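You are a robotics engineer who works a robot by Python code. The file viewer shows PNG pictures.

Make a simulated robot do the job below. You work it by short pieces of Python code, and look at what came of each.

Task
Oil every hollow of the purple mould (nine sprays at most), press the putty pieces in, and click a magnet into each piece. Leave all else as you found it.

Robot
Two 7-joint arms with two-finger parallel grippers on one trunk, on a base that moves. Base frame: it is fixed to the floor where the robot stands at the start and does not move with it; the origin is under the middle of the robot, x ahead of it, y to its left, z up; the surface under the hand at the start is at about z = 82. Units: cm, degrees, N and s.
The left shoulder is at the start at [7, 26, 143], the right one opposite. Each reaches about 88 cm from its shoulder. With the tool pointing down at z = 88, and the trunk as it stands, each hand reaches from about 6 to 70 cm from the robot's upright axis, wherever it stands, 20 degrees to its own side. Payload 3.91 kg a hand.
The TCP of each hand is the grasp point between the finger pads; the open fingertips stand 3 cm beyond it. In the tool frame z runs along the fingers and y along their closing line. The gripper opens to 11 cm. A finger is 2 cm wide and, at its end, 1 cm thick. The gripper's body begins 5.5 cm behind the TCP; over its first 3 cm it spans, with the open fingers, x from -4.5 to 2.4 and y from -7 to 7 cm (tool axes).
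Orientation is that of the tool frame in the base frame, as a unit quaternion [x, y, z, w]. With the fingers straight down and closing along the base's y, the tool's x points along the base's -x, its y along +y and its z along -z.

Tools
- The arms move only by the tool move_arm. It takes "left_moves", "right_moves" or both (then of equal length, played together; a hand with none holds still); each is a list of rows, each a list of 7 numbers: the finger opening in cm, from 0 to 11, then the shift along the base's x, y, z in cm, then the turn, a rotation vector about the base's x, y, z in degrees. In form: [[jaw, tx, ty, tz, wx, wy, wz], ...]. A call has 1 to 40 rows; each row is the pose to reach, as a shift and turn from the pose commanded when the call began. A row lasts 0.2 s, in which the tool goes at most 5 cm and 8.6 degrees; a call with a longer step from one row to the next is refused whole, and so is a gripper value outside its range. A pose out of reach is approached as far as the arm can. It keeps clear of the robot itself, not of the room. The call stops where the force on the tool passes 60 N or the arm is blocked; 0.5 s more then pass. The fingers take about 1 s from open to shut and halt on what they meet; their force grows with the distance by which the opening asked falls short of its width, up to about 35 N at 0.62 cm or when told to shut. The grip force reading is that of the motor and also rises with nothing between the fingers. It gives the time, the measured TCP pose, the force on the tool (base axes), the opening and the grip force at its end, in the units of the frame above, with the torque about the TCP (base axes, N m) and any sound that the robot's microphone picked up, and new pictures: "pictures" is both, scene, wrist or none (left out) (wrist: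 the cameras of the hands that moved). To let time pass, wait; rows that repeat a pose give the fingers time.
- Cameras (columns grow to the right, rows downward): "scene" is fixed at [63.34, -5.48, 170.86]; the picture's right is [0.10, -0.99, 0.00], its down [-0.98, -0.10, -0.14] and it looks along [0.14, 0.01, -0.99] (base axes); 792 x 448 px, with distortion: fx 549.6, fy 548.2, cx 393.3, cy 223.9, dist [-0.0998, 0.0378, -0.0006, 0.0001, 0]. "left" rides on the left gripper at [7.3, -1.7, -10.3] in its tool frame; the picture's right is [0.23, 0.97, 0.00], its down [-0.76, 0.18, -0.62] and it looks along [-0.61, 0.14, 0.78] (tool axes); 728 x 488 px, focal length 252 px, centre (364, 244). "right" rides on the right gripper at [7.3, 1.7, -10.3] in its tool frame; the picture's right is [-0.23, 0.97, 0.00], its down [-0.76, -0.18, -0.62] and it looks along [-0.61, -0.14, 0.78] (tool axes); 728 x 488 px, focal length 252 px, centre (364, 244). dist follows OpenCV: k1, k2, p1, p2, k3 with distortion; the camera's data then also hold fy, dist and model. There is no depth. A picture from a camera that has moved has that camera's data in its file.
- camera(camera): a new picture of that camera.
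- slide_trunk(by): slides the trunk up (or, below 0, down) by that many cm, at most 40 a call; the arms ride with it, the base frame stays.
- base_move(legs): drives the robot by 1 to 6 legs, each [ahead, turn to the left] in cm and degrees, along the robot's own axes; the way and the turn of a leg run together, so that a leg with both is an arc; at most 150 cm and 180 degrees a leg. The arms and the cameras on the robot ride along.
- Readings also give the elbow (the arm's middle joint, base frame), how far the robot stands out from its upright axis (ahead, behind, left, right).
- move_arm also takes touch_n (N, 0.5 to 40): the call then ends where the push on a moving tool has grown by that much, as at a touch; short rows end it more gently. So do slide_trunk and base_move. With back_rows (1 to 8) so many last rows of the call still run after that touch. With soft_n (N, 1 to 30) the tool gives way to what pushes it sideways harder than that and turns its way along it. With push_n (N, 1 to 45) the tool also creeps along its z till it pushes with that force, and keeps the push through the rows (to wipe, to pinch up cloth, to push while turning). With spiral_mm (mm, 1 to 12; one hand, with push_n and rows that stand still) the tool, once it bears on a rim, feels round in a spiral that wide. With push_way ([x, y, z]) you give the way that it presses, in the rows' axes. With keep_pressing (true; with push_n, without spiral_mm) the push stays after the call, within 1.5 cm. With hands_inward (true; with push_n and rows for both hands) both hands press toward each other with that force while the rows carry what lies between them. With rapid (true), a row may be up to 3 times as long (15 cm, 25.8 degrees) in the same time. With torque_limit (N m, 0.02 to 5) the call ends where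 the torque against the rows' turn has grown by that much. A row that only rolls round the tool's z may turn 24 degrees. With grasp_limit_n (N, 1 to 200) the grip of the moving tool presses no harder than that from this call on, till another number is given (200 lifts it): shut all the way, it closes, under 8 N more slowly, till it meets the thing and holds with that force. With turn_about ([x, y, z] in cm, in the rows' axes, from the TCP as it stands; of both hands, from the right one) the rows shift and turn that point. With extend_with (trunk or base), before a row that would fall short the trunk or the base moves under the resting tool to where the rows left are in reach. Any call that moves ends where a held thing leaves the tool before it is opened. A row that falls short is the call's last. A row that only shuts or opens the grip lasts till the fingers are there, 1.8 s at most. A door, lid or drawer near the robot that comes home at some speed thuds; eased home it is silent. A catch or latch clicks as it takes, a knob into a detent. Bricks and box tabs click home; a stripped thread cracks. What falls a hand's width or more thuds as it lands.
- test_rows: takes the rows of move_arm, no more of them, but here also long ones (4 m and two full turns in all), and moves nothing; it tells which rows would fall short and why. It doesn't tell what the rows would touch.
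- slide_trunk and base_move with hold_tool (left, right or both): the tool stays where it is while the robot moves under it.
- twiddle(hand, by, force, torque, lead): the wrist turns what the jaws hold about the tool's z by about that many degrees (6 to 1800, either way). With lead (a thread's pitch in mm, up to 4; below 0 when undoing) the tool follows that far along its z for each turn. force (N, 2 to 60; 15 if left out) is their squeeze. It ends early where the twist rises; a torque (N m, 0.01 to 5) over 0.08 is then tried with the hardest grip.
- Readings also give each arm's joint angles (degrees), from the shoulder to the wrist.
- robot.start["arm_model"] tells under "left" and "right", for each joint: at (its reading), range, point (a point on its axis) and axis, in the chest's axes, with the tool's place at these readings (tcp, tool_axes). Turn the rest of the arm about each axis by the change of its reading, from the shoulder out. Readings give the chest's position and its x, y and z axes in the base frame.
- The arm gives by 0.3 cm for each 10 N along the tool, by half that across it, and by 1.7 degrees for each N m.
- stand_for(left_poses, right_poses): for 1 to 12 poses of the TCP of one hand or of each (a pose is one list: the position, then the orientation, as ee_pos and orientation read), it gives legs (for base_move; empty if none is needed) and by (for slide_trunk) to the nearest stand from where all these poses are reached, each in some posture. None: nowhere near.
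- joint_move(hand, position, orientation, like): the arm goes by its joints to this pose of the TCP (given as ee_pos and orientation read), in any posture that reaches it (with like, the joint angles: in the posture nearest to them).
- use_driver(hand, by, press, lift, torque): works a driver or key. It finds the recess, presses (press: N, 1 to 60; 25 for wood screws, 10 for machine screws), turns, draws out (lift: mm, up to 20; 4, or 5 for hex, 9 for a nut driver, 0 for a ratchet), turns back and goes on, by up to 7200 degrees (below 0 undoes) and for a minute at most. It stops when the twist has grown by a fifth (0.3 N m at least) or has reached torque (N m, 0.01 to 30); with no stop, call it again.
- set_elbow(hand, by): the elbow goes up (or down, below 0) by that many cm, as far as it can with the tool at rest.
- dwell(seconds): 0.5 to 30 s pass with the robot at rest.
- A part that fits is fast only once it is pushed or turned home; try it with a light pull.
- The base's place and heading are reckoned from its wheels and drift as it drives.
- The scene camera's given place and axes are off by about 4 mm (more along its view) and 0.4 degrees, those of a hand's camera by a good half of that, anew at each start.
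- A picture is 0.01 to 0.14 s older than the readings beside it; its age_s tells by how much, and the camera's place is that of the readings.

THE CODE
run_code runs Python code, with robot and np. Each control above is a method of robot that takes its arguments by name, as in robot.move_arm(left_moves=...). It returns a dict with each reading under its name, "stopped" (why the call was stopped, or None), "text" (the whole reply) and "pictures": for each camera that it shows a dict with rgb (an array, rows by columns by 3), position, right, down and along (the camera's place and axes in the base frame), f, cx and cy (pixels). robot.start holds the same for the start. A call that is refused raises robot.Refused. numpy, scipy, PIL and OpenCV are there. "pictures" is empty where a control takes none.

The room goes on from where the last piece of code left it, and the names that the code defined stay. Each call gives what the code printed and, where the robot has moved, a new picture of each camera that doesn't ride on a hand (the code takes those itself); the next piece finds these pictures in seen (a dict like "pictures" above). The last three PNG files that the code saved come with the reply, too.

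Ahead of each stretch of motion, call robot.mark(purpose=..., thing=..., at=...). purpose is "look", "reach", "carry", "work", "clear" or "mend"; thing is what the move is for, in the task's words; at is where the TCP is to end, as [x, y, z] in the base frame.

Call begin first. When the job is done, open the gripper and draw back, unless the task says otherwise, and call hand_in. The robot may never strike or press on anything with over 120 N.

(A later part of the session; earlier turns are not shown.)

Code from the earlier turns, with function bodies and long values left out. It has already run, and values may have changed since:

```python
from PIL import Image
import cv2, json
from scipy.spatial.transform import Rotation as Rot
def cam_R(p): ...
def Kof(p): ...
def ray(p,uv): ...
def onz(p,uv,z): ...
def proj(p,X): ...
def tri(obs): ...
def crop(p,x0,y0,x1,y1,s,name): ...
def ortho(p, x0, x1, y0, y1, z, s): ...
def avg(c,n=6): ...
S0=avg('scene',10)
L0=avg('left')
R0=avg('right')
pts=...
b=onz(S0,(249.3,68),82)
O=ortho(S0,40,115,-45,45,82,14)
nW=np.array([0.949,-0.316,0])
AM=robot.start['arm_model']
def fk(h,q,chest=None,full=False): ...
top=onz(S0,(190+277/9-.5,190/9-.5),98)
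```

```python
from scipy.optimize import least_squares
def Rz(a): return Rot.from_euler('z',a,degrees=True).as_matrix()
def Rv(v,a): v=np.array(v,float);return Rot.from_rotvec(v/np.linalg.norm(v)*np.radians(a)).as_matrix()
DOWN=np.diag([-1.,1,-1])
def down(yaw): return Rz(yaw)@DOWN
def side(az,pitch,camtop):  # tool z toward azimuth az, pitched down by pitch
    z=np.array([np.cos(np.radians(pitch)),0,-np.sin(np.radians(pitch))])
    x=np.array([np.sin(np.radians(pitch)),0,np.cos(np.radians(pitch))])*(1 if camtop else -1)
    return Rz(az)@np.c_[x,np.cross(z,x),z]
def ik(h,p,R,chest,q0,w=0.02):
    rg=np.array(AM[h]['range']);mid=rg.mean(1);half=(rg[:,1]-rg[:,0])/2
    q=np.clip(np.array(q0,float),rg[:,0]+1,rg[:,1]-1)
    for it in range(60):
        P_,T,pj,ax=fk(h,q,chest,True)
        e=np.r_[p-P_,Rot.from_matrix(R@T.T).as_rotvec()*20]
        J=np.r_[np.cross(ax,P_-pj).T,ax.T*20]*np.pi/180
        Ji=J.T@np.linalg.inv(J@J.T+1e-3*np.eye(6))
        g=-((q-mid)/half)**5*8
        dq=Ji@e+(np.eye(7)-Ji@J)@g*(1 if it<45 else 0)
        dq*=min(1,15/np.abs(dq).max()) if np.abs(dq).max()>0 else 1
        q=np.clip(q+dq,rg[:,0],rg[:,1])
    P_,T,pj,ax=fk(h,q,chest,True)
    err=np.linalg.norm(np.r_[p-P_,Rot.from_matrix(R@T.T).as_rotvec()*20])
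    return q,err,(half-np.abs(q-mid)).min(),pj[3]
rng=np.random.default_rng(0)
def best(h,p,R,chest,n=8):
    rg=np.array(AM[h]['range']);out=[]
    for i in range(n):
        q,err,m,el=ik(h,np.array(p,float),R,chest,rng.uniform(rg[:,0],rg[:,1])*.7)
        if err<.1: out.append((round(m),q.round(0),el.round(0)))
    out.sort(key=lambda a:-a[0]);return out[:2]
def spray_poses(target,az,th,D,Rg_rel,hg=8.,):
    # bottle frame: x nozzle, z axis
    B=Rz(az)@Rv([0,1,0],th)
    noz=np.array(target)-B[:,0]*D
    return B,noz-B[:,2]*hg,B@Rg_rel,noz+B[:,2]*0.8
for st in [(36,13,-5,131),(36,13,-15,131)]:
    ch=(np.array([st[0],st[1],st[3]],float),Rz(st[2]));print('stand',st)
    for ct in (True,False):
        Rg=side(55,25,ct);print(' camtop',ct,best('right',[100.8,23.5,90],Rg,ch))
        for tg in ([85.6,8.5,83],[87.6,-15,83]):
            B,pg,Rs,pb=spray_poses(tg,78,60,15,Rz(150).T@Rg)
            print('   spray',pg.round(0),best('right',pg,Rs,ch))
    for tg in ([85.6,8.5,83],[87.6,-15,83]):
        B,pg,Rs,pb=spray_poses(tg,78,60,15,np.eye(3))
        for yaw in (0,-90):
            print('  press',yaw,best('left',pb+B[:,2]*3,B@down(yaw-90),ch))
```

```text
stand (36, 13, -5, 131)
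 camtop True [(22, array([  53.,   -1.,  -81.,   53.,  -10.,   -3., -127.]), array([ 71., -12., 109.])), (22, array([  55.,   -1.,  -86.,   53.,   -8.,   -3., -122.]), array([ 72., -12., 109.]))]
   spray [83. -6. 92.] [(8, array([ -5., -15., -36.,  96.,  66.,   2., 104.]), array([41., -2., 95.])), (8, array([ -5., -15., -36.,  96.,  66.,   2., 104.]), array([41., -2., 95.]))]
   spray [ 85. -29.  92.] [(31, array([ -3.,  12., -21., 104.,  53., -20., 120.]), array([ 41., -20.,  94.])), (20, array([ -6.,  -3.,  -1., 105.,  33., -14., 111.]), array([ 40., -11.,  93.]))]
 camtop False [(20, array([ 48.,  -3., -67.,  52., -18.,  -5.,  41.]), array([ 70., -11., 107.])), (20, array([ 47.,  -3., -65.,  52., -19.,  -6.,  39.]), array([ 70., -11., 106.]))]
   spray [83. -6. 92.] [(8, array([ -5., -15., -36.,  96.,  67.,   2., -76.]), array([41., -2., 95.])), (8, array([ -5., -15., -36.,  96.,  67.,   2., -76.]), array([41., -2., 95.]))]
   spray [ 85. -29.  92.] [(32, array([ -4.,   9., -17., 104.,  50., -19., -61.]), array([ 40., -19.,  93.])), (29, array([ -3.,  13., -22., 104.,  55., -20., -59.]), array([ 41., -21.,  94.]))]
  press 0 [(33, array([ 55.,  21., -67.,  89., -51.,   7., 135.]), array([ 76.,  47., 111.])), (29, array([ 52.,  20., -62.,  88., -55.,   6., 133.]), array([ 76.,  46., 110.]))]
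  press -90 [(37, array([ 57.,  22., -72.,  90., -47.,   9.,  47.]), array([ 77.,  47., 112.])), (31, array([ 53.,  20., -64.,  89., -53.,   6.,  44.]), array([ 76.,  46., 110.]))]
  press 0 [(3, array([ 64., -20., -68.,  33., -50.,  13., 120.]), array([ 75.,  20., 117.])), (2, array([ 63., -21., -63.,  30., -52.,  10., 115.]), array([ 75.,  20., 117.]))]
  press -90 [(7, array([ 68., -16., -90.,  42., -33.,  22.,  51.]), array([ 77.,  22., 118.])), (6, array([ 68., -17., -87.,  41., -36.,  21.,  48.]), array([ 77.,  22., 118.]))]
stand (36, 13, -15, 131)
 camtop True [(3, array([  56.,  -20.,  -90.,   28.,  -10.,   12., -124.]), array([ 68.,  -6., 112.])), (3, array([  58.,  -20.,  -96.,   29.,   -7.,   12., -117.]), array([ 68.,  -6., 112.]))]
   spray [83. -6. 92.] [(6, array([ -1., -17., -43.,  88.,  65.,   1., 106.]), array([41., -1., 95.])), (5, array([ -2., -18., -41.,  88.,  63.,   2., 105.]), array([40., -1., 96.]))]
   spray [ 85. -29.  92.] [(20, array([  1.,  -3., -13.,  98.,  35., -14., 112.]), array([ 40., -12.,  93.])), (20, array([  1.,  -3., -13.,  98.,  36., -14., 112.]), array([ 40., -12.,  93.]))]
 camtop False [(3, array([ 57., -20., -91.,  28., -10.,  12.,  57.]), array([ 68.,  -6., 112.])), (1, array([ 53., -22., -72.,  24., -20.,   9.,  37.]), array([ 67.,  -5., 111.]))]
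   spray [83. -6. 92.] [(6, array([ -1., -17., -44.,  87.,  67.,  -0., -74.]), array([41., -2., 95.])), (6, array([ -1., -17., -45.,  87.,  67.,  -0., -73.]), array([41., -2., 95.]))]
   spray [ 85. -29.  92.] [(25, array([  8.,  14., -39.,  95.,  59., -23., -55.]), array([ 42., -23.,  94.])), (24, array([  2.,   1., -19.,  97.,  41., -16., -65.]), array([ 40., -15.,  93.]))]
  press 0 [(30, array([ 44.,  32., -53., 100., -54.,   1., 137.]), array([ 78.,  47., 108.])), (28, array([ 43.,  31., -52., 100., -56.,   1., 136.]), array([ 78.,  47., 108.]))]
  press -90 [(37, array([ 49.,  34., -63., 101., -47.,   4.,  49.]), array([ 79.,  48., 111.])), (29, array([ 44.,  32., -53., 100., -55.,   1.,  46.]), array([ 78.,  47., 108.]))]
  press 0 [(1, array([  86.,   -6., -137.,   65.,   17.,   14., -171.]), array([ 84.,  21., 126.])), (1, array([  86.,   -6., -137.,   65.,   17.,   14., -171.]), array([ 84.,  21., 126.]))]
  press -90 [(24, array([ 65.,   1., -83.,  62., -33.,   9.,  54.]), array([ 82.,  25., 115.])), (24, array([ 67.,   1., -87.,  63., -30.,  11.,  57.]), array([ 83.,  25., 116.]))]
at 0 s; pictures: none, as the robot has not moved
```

```python
from scipy.spatial.transform import Slerp
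last=robot.start
cmd={};jaw={'left':11.,'right':11.}
def meas(h,r=None):
    r=r or last
    return np.array(r[h+'_ee_pos'],float),Rot.from_quat(r[h+'_orientation']).as_matrix()
def sync(hs=('left','right')):
    for h in hs: cmd[h]=meas(h)
sync()
def dense(h,wps,start=None,j0=None):
    # wps: list of dict(p,R,j,v,w,t)
    p,R=start or cmd[h];j=jaw[h] if j0 is None else j0;dt=.02
    Ps=[p];Qs=[Rot.from_matrix(R).as_quat()];Js=[j]
    for w in wps:
        p2=np.array(w.get('p',p),float);R2=w.get('R',R);j2=w.get('j',j)
        rv=Rot.from_matrix(R2@R.T).as_rotvec()
        T=max(np.linalg.norm(p2-p)/w.get('v',20),np.degrees(np.linalg.norm(rv))/w.get('w',38),w.get('t',0),dt)
        n=int(np.ceil(T/dt))
        for k in range(1,n+1):
            s=k/n;Ps.append(p+(p2-p)*s);q=(Rot.from_rotvec(rv*s)*Rot.from_matrix(R)).as_quat()
            Qs.append(q if q@Qs[-1]>0 else -q);Js.append(j+(j2-j)*s)
        p,R,j=p2,R2,j2
    return np.c_[Ps,Qs,Js]
def smooth(A,win=.5):
    n=int(win/.02)|1
    if n<3: return A
    k=np.hanning(n+2)[1:-1];k/=k.sum()
    B=np.r_[np.repeat(A[:1],n-1,0),A,np.repeat(A[-1:],n-1,0)]
    return np.stack([np.convolve(B[:,i],k,'valid') for i in range(A.shape[1])],1)
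def mkrows(h,A,n,start=None):
    p0,R0=start or cmd[h];rows=[]
    for k in range(1,n+1):
        x=k/n*(len(A)-1);i=min(int(x),len(A)-2);a=A[i]+(A[i+1]-A[i])*(x-i)
        rv=np.degrees((Rot.from_quat(a[3:7])*Rot.from_matrix(R0.T)).as_rotvec())
        rows.append([float(np.clip(a[7],0,11)),*map(float,a[:3]-p0),*map(float,rv)])
    return rows
def plan(left=None,right=None,win=.5):
    D={h:smooth(dense(h,w),win) for h,w in (('left',left),('right',right)) if w}
    n=max(1,int(np.ceil(max(len(A)-1 for A in D.values())/10)))
    return {h+'_moves':mkrows(h,A,n) for h,A in D.items()}
def brief(r,hs=('left','right')):
    for h in hs:
        print(h,'pos',r[h+'_ee_pos'],'F',r[h+'_wrist_force'],'open',r[h+'_opening'],'grip',r[h+'_gripper_force'],'q',r[h+'_joint angles'],'elb',r[h+'_elbow'])
    ex=[l for l in r['text'].split('\n') if not l.startswith(('left_','right_','trunk travel','robot x','stands out','chest '))]
    print('stopped:',r['stopped'],'|',' | '.join(ex))
def send(rows,quiet=False,**kw):
    global last
    n=len(next(iter(rows.values())))
    assert n<=40,n
    r=robot.move_arm(**rows,**kw);last=r
    hs=[k[:-6] for k in rows]
    for h in hs:
        row=rows[h+'_moves'][-1];p0,R0=cmd[h]
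        cmd[h]=(p0+np.array(row[1:4]),Rot.from_rotvec(np.radians(row[4:7])).as_matrix()@R0);jaw[h]=row[0]
        if r['stopped'] or 'push_n' in kw or 'soft_n' in kw: cmd[h]=meas(h)
    if not quiet: brief(r,hs)
    return r
def go(left=None,right=None,win=.5,**kw): return send(plan(left,right,win),**kw)
def test(left=None,right=None,win=.5):
    rows=plan(left,right,win);r=robot.test_rows(**rows);print(len(next(iter(rows.values()))),r['text'])
STAND=(36.,10.,-3.)
def tobody(p,R,dz=12):
    C=Rz(STAND[2]);return C.T@(np.array(p,float)-[STAND[0],STAND[1],0])+[0,0,dz],C.T@R
Rg=side(55,25,False)
Bs=Rz(78)@Rv([0,1,0],60);Rpress=Bs@down(180)
pr,Rr=tobody(np.array([100.3,22.8,91.3])-Rg[:,2]*14,Rg)
pl,Rl=tobody([84,36,101],Rpress)
print(pr,pl)
test(left=[dict(p=pl,R=Rl,j=0)],right=[dict(p=pr,R=Rr,j=8)])
```

```text
[ 56.81819947   5.38736372 109.21665566] [ 46.57348281  28.4764938  113.        ]
18 left hand would fall short: row 3, 4, 5, 6, 7, 8, 9, 10, 11, 12, 13, 14, 15, 16, 17, 18 (row 3: the arm would meet the robot's body; short by 1.4 cm and 7.0 degrees; another posture of the arm reaches the last pose; with extend_with the robot looks for a place from which the rows are in reach)
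at 0 s; pictures: scene
```

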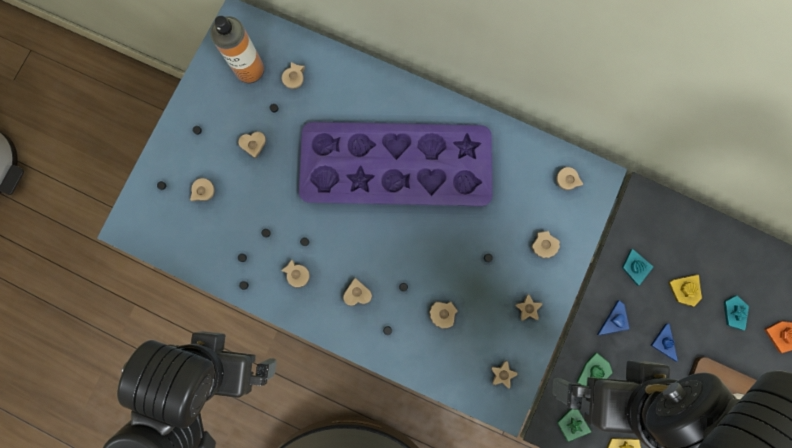

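```python
for mid in ([54,24,100],[56,22,104],[52,26,98]):
  for Rm in (down(0),down(-20)):
    test(left=[dict(p=mid,R=Rm,j=8),dict(p=pl,R=Rl,j=0)])
ch=(np.array(robot.start['chest position']),np.eye(3))
print(best('left',pl,Rl,ch))
print(best('right',pr,Rr,ch))
```

```text
20 left hand would fall short: row 3, 4, 5, 6, 7, 8, 9, 10, 11, 12, 13, 14, 15, 16, 17, 18, 19, 20 (row 3: the arm would meet the robot's body; short by 1.9 cm and 0.0 degrees; another posture of the arm reaches the last pose; with extend_with the robot looks for a place from which the rows are in reach)
18 left hand would fall short: row 2, 3, 4, 5, 6, 7, 8, 9, 10, 11, 12, 13, 14, 15, 16, 17, 18 (row 2: the arm would meet the robot's body; short by 2.3 cm and 5.0 degrees; another posture of the arm reaches the last pose; with extend_with the robot looks for a place from which the rows are in reach)
20 left hand would fall short: row 3, 4, 5, 6, 7, 8, 9, 10, 11, 12, 13, 14, 15, 16, 17, 18, 19, 20 (row 3: the arm would meet the robot's body; short by 3.9 cm and 0.0 degrees; another posture of the arm reaches the last pose; with extend_with the robot looks for a place from which the rows are in reach)
18 left hand would fall short: row 2, 3, 4, 5, 6, 7, 8, 9, 10, 11, 12, 13, 14, 15, 16, 17, 18 (row 2: the arm would meet the robot's body; short by 0.9 cm and 2.0 degrees; another posture of the arm reaches the last pose; with extend_with the robot looks for a place from which the rows are in reach)
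20 left hand would fall short: row 3, 4, 5, 6, 7, 8, 9, 10, 11, 12, 13, 14, 15, 16, 17, 18, 19, 20 (row 3: the arm would meet the robot's body; short by 1.7 cm and 0.0 degrees; another posture of the arm reaches the last pose; with extend_with the robot looks for a place from which the rows are in reach)
18 left hand would fall short: row 2, 3, 4, 5, 6, 7, 8, 9, 10, 11, 12, 13, 14, 15, 16, 17, 18 (row 2: the arm would meet the robot's body; short by 0.8 cm and 1.0 degrees; another posture of the arm reaches the last pose; with extend_with the robot looks for a place from which the rows are in reach)
[(31, array([ 65.,  61., -80.,  93., -53.,  43.,  29.]), array([ 26.,  58., 135.])), (26, array([ 61.,  60., -74.,  93., -58.,  41.,  27.]), array([ 26.,  57., 133.]))]
[(45, array([ 51.,  22., -78.,  95., -14., -23.,  60.]), array([ 36., -37., 121.])), (44, array([ 47.,  21., -71.,  95., -19., -24.,  56.]), array([ 34., -37., 119.]))]
at 0 s; pictures: scene
```

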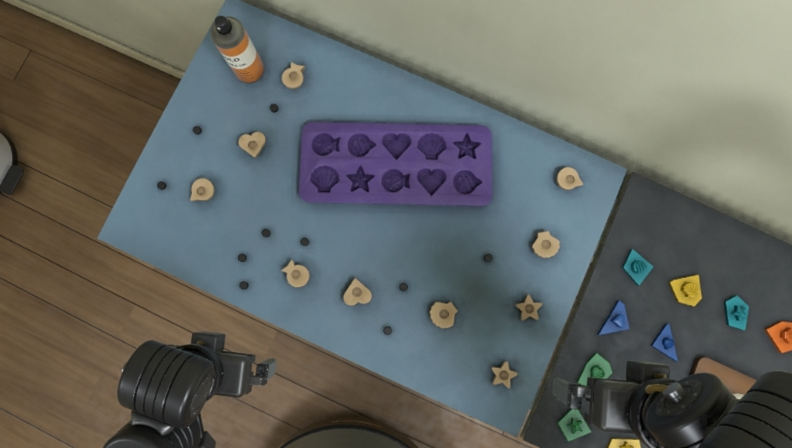

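```python
qa=np.array(robot.start['left_joint angles']);qb=np.array([63.,61,-77,93,-55,42,28])
tr=np.array([fk('left',qa+(qb-qa)*s,ch)[0] for s in np.linspace(0,1,8)]);print(tr.round(0))
assert tr[:,2].min()>92
robot.mark(purpose='reach',thing='spray head of the oil bottle',at=list(map(float,pl)))
last=robot.joint_move(hand='left',position=list(map(float,pl)),orientation=list(map(float,Rot.from_matrix(Rl).as_quat())),like=list(qb));brief(last);sync()
test(right=[dict(p=pr,R=Rr,j=8)])
```

```text
[[ 52.  16.  96.]
 [ 62.  18. 101.]
 [ 69.  17. 107.]
 [ 70.  15. 111.]
 [ 67.  14. 112.]
 [ 62.  17. 111.]
 [ 55.  22. 111.]
 [ 47.  29. 113.]]
left pos [46.57, 28.61, 113.04] F [0.0, 0.0, 1.2] open 10.99 grip 0.0 q [61.2, 60.0, -73.8, 92.7, -57.3, 41.4, 26.9] elb [26.39, 57.3, 133.76]
right pos [54.59, -33.01, 106.68] F [-0.8, -0.4, -0.1] open 11.01 grip 0.1 q [80.2, 40.3, -93.1, 86.1, -80.1, -6.8, 135.4] elb [37.28, -48.05, 137.7]
stopped: None | time: 3.6
14 every row is in reach
at 4 s; pictures: scene
```

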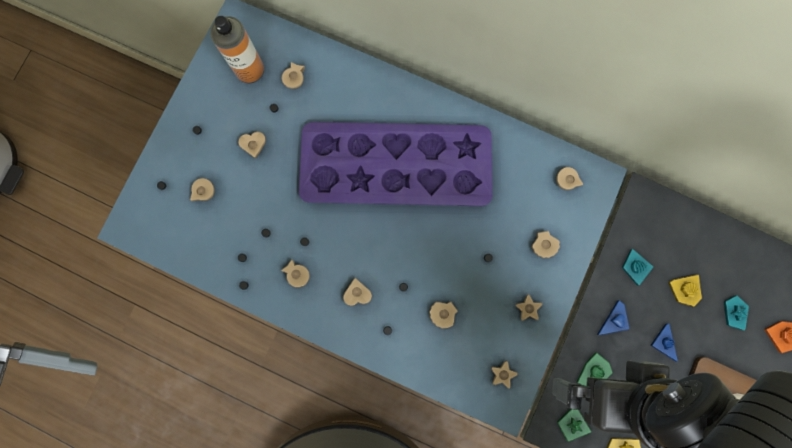

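```python
def arcs(legs):
    x=y=th=0;out=[]
    for a,t in legs:
        for i in range(100):
            th+=np.radians(t)/200;x+=a/100*np.cos(th);y+=a/100*np.sin(th);th+=np.radians(t)/200;out.append((x,y,np.degrees(th)))
    return np.array(out)
s=least_squares(lambda v:arcs([(v[0],v[1]),(v[0],STAND[2]-v[1])])[-1,:2]-STAND[:2],[19,30]).x
legs=[[round(s[0],1),round(s[1],1)],[round(s[0],1),round(STAND[2]-s[1],1)]];print(legs)
tr=arcs(legs)
print('leg clearance',[np.hypot(tr[:,0]-a,tr[:,1]-b).min().round(1) for a,b in [(51.2,-24.5),(71.3,37.5),(46.8,-32.8)]])
robot.mark(purpose='reach',thing='oil bottle',at=[100.3,22.8,91.3])
r=go(right=[dict(p=pr,R=Rr,j=8)],left=[dict(j=0,t=2)],pictures='wrist')
VA=r['pictures'];print(r['stands out'])
if not r['stopped']:
    last=robot.base_move(legs=[list(map(float,l)) for l in legs]);brief(last);print(last['robot x, y, heading'],last['chest position'],last['chest axes']);sync()
```

```text
[[np.float64(19.0), np.float64(32.5)], [np.float64(19.0), np.float64(-35.5)]]
leg clearance [np.float64(37.7), np.float64(44.7), np.float64(44.1)]
left pos [46.59, 28.61, 113.06] F [-0.1, 0.0, -0.1] open 0.0 grip 24.0 q [61.4, 60.1, -73.7, 92.8, -57.6, 41.5, 27.0] elb [25.99, 56.87, 133.24]
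right pos [56.78, 5.33, 108.97] F [-0.5, 0.4, 0.5] open 7.98 grip 0.0 q [61.7, 22.7, -94.9, 95.9, -3.8, -21.9, 68.8] elb [38.45, -37.89, 125.75]
stopped: None | time: 7.4 | left joints allow a turn about the tool's z of: [210.0, -150.0] | right joints allow a turn about the tool's z of: [150.0, -270.0]
[62.7, 28.4, 64.8, 44.3]
left pos [84.02, 35.11, 112.96] F [0.9, 1.0, -0.1] open 0.0 grip 24.2 q [61.3, 60.0, -73.6, 92.8, -57.7, 41.5, 27.1] elb [65.46, 65.45, 133.23]
right pos [92.73, 11.52, 108.94] F [0.7, -0.2, -0.1] open 7.98 grip 0.0 q [61.6, 22.7, -94.7, 95.7, -3.9, -21.8, 68.7] elb [71.72, -30.37, 125.59]
stopped: None | time: 11.5
[35.59, 10.23, -3.6] [35.68, 9.93, 142.92] [[0.9978, -0.0663, -0.0012], [0.0663, 0.9978, 0.0004], [0.0012, -0.0005, 1.0]]
at 12 s; pictures: scene
```

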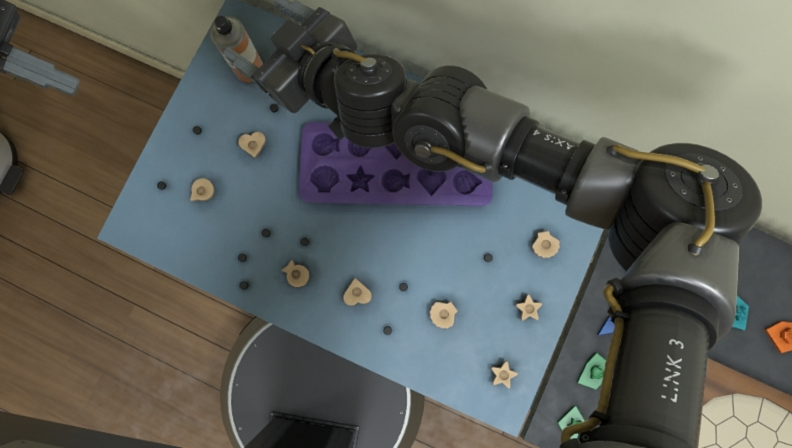

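```python
VIEWS=[]
def snap(h,n=3,tag=''):
    p=avg(h,n);p['hand']=h;p['tcp']=meas(h);p['tag']=tag;p['open']=last[h+'_opening'];VIEWS.append(p);return p
def save(p,name,s=2,flip=False):
    im=Image.fromarray(p['rgb']);im=im.resize((im.width*s,im.height*s),Image.LANCZOS)
    (im.rotate(180) if flip else im).save(name)
L1=snap('left');R1=snap('right')
last=robot.slide_trunk(by=-12);brief(last);sync()
L2=snap('left');R2=snap('right')
save(L1,'l1.png');save(L2,'l.png');save(R2,'r.png')
```

```text
left pos [83.91, 35.19, 101.16] F [0.3, 0.4, -0.3] open 0.0 grip 24.1 q [61.6, 60.1, -73.9, 93.0, -57.5, 41.6, 27.4] elb [65.43, 65.4, 121.33]
right pos [92.46, 11.52, 97.05] F [0.0, 0.7, 0.5] open 7.98 grip 0.0 q [61.7, 22.8, -94.7, 96.0, -4.1, -22.0, 68.9] elb [71.47, -30.24, 113.49]
stopped: None | time: 13.6
at 14 s; pictures: scene, l1.png, l.png, r.png
```

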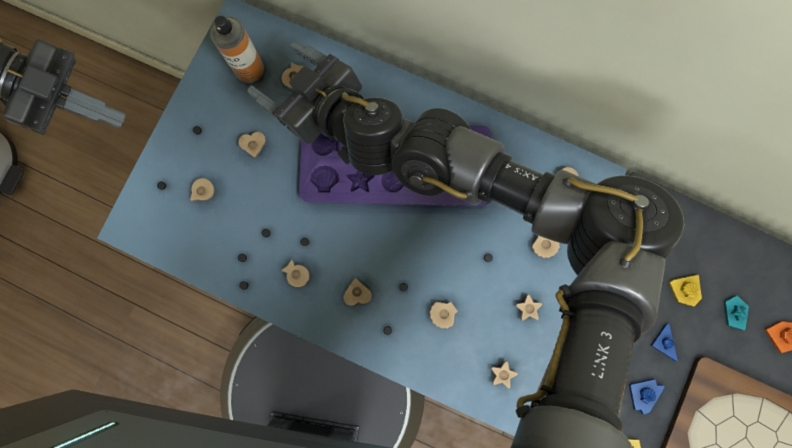

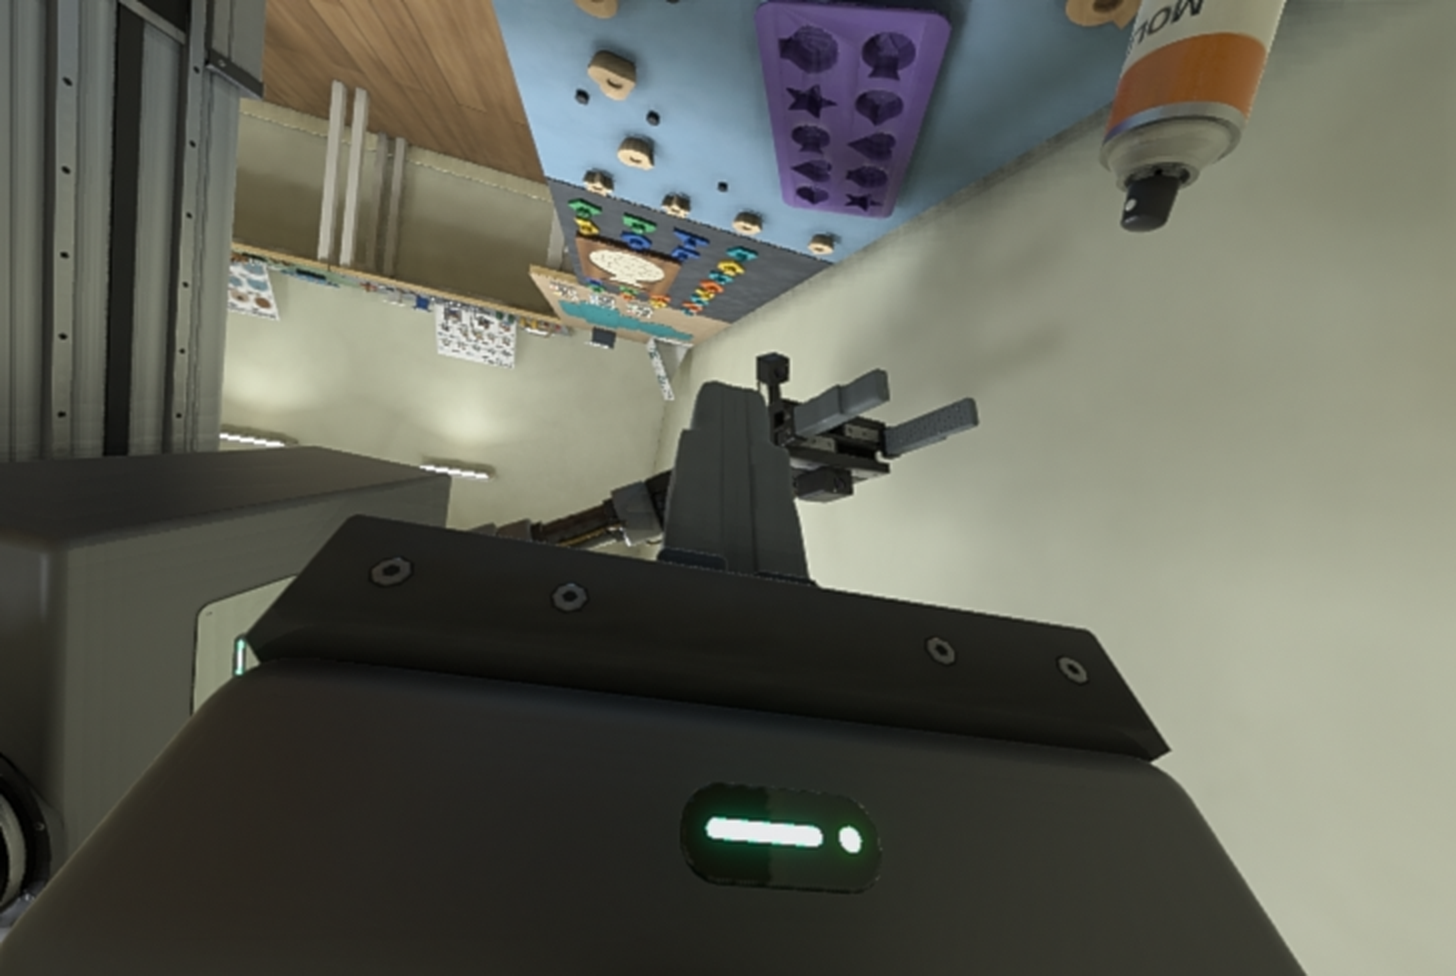

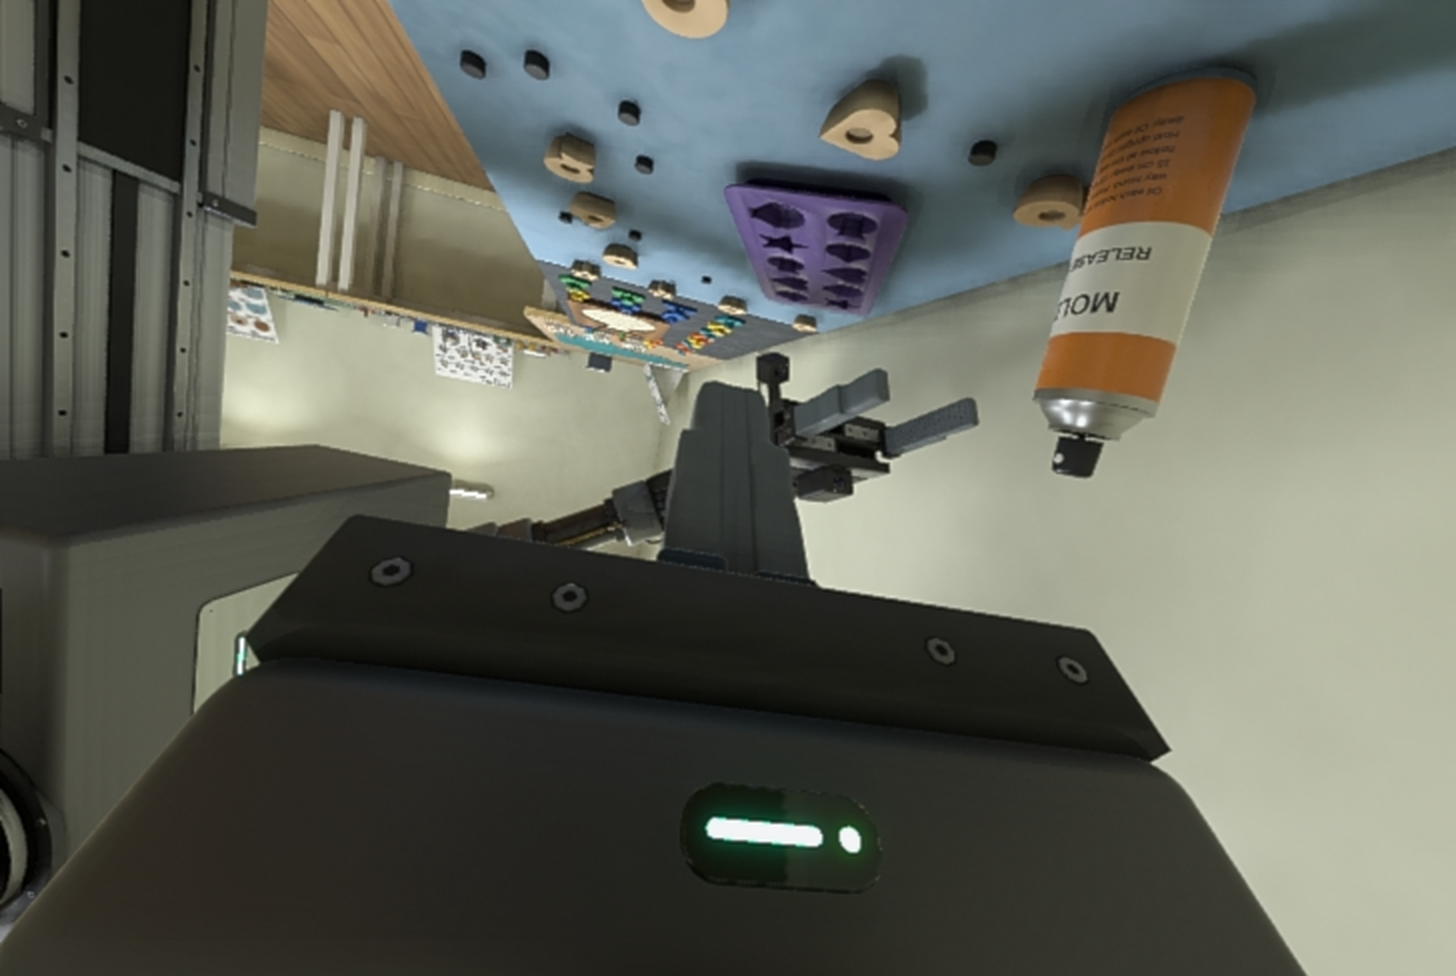

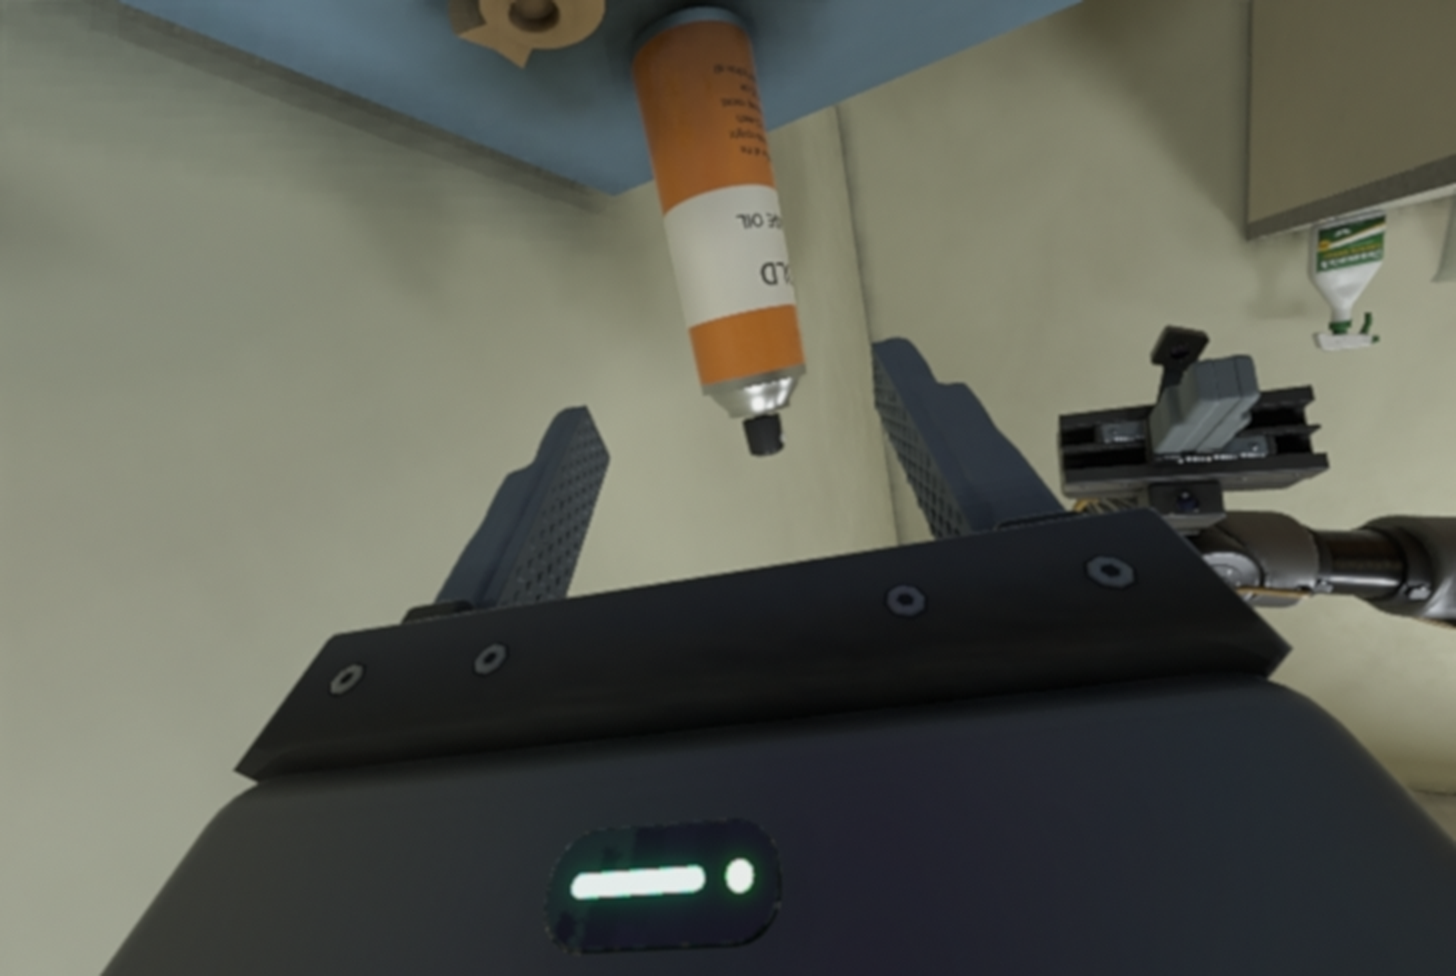

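```python
L2=snap('left',12);R2=snap('right',12)
top,res=tri([(L1,(571.5,110.5)),(L2,(535.5,236.5)),(R2,(382.5,225))]);print(top,res)
noz,res=tri([(L1,(565.3,102)),(L2,(528.7,228.7)),(R2,(391,219))]);print(noz,res)
def sil(p,a,b):
    d1,d2=ray(p,[a,b]);h1=d1[:2]/np.linalg.norm(d1[:2]);h2=d2[:2]/np.linalg.norm(d2[:2])
    m=h1+h2;m/=np.linalg.norm(m);return p['position'][:2],m,np.arccos(h1@h2)/2
s1=sil(L2,(1080/2,228/2),(1213/2,232/2));s2=sil(R2,(662/2,215/2),(777/2,190/2))
t=np.linalg.solve(np.c_[s1[1],-s2[1]],s2[0]-s1[0]);c=s1[0]+t[0]*s1[1];print(c,t[0]*np.sin(s1[2]),t[1]*np.sin(s2[2]))
def unwrap(p,c,R,az0,az1,z0,z1,s=70,B=None):
    az=np.radians(np.arange(az0,az1,np.degrees(1/s/R)));zs=np.arange(z1,z0,-1/s)
    A,Z=np.meshgrid(az,zs)
    X=np.c_[R*np.cos(A).ravel(),R*np.sin(A).ravel(),Z.ravel()]
    X=X+[c[0],c[1],0] if B is None else X@B.T+c
    uv=proj(p,X).reshape(*A.shape,2).astype(np.float32)
    return cv2.remap(p['rgb'],uv[...,0],uv[...,1],cv2.INTER_LANCZOS4)
Rb=(t[0]*np.sin(s1[2])+t[1]*np.sin(s2[2]))/2
U=np.hstack([unwrap(L2,c,Rb,70,190,82,92,110),unwrap(R2,c,Rb,150,270,82,92,110)])
Image.fromarray(U).save('a.png')
crop(L2,530,40,630,115,12,'b.png');Image.open('b.png').rotate(180).save('b.png')
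```

```text
[99.26071528 21.58086317 99.09779434] [array([ 0.8, -1.2]), array([ 0.2, -1.3]), array([0.2, 2.3])]
[98.33805144 21.84794605 98.57763021] [array([ 0.3, -1.6]), array([ 0.3, -0.5]), array([-0.1,  1.9])]
[99.19370698 21.71273093] 2.450433308388341 2.5680031372680774
at 14 s; pictures: a.png, b.png
```

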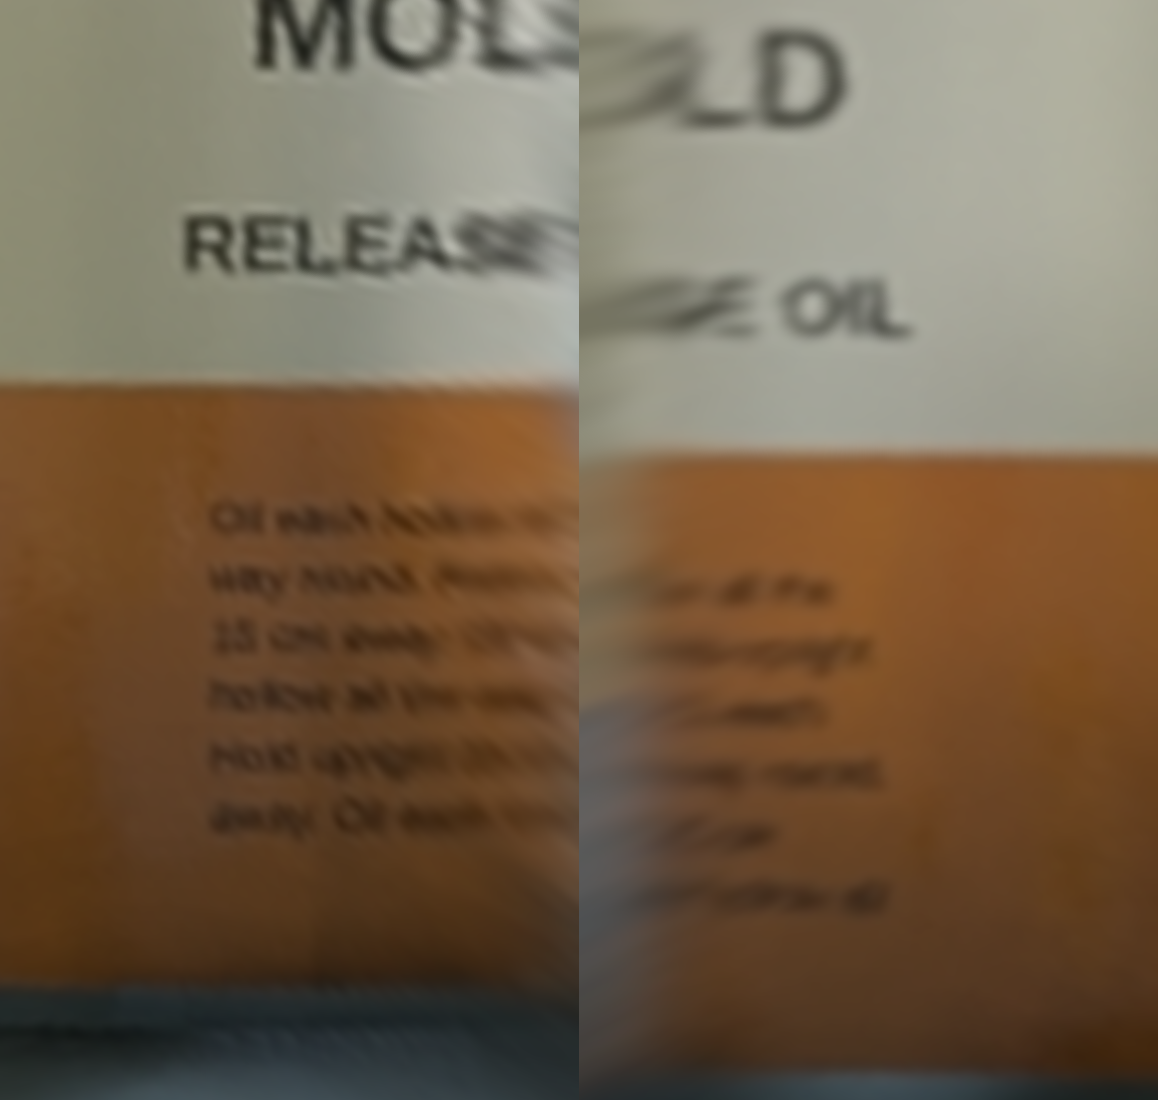

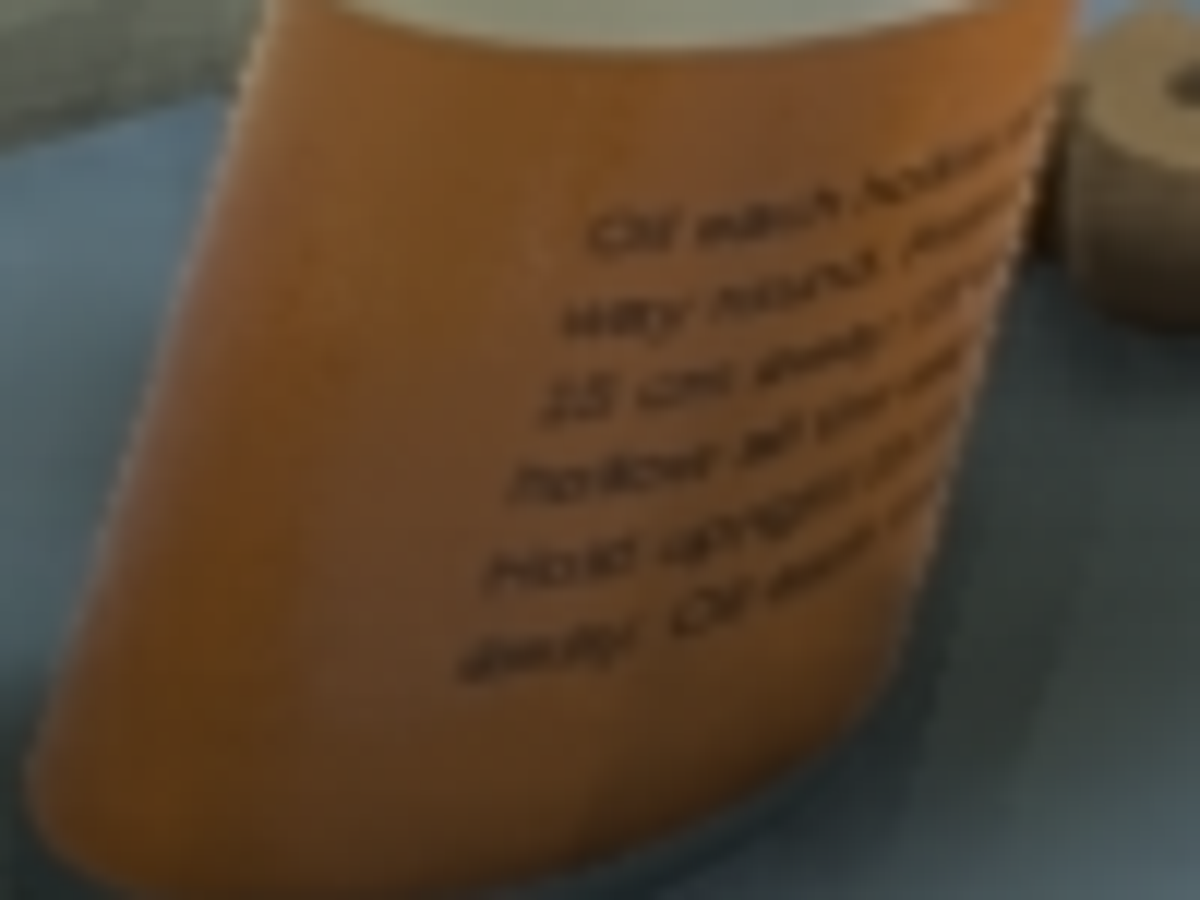

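```python
def blob(p,uv,rad=9,dbg=False):
    g=p['rgb'].astype(float).max(2);u,v=int(round(uv[0])),int(round(uv[1]))
    x0,y0=max(u-rad,0),max(v-rad,0);w=g[y0:v+rad+1,x0:u+rad+1]
    bg=np.percentile(w,70);fg=np.percentile(w[w<bg*.7],50) if (w<bg*.7).any() else None
    if fg is None: return None
    th=(bg*.9+fg)/2
    n,lab=cv2.connectedComponents((w<th).astype(np.uint8))
    ys,xs=np.nonzero(lab);i=np.argmin((xs+x0-uv[0])**2+(ys+y0-uv[1])**2);m=lab==lab[ys[i],xs[i]]
    if m[0].any() or m[-1].any() or m[:,0].any() or m[:,-1].any(): return None
    md=cv2.dilate(m.astype(np.uint8),np.ones((3,3)))>0
    wt=np.clip((th-w)/(bg*.9-fg)*1.5+.5,0,1)*md
    Y,X=np.mgrid[:w.shape[0],:w.shape[1]]
    return np.array([(wt*X).sum()/wt.sum()+x0,(wt*Y).sum()/wt.sum()+y0]),wt.sum()
OBS=[]  # (view,name,uv,sigma)
S0['hand']='scene'
for k in range(10):
    b_=blob(S0,pts['m%d'%k]);OBS.append((S0,'m%d'%k,b_[0],.25));print(k,b_[0].round(2),round(2*np.sqrt(b_[1]/np.pi),2))
for p,d in ((L2,dict(m6=(236.5,32.5),m5=(268.5,33),m3=(314.5,56.5),m4=(322,82.5),m0=(491.5,76),m7=(317.5,117.5),m9=(353,140))),(L1,dict(m8=(291,48.5),m7=(326.5,59),m9=(361.3,93.5)))):
    for k,uv in d.items():
        b_=blob(p,uv,11 if k in('m6','m5','m0','m3') else 7);print(k,b_)
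        if b_: OBS.append((p,k,b_[0],.5))
for p,h in ((L0,'left'),(R0,'right'),(VA['left'],'left'),(VA['right'],'right')): p['hand']=h;p['old']=True
for p,d in ((L0,dict(m8=(129.5,160.3),m7=(133,218),m9=(28,238.5),m6=(361,242),m5=(360,269))),(R0,dict(m8=(597,92),m7=(564.5,155.3),m9=(464,212),m4=(684.5,167),m0=(671,269)))):
    for k,uv in d.items():
        b_=blob(p,uv,14 if p is L0 and k in('m8','m7','m9') else 11);print(k,b_)
        if b_: OBS.append((p,k,b_[0],.5))
save(VA['right'],'a.png');save(R1,'b.png');save(VA['left'],'c.png')
```

```text
0 [273.66 107.73] 8.83
1 [196.93 129.74] 9.08
2 [161.44 185.13] 9.22
3 [265.66 232.55] 9.18
4 [304.28 241.3 ] 9.03
5 [241.97 257.35] 9.12
6 [243.5  284.93] 9.26
7 [402.98 286.63] 9.21
8 [386.93 329.83] 9.48
9 [487.08 257.84] 9.94
m6 (array([236.14353267,  31.3264387 ]), np.float64(130.61764705882354))
m5 (array([268.08590378,  31.18780924]), np.float64(137.5337837837838))
m3 (array([314.37431896,  55.37387626]), np.float64(112.35663198959688))
m4 (array([321.86235632,  81.68245014]), np.float64(67.6887871853547))
m0 (array([491.60983227,  75.5469488 ]), np.float64(139.80087881591115))
m7 (array([317.17730431, 116.98162641]), np.float64(29.6101101101101))
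m9 (array([352.86157993, 139.48430092]), np.float64(17.105189990732157))
m8 (array([290.76427535,  47.73395754]), np.float64(40.421108742004265))
m7 (array([326.19328612,  58.48818385]), np.float64(39.534285714285716))
m9 (array([361.00682952,  92.8988705 ]), np.float64(21.3876404494382))
m8 (array([130.94865464, 160.24763465]), np.float64(285.0921052631579))
m7 (array([133.37532728, 217.57315959]), np.float64(178.51086956521738))
m9 (array([ 29.2596164 , 237.63708795]), np.float64(212.00824175824175))
m6 (array([360.89113364, 241.83053589]), np.float64(112.94893742621016))
m5 (array([359.92709206, 268.66271987]), np.float64(95.16666666666666))
m8 (array([596.56137339,  91.97678755]), np.float64(170.5710102489019))
m7 (array([564.22043175, 154.82167748]), np.float64(113.78237410071941))
m9 None
m4 (array([684.16816722, 166.79836075]), np.float64(124.16435506241334))
m0 (array([670.17980826, 268.33795735]), np.float64(58.34474885844748))
at 14 s; pictures: a.png, b.png, c.png
```

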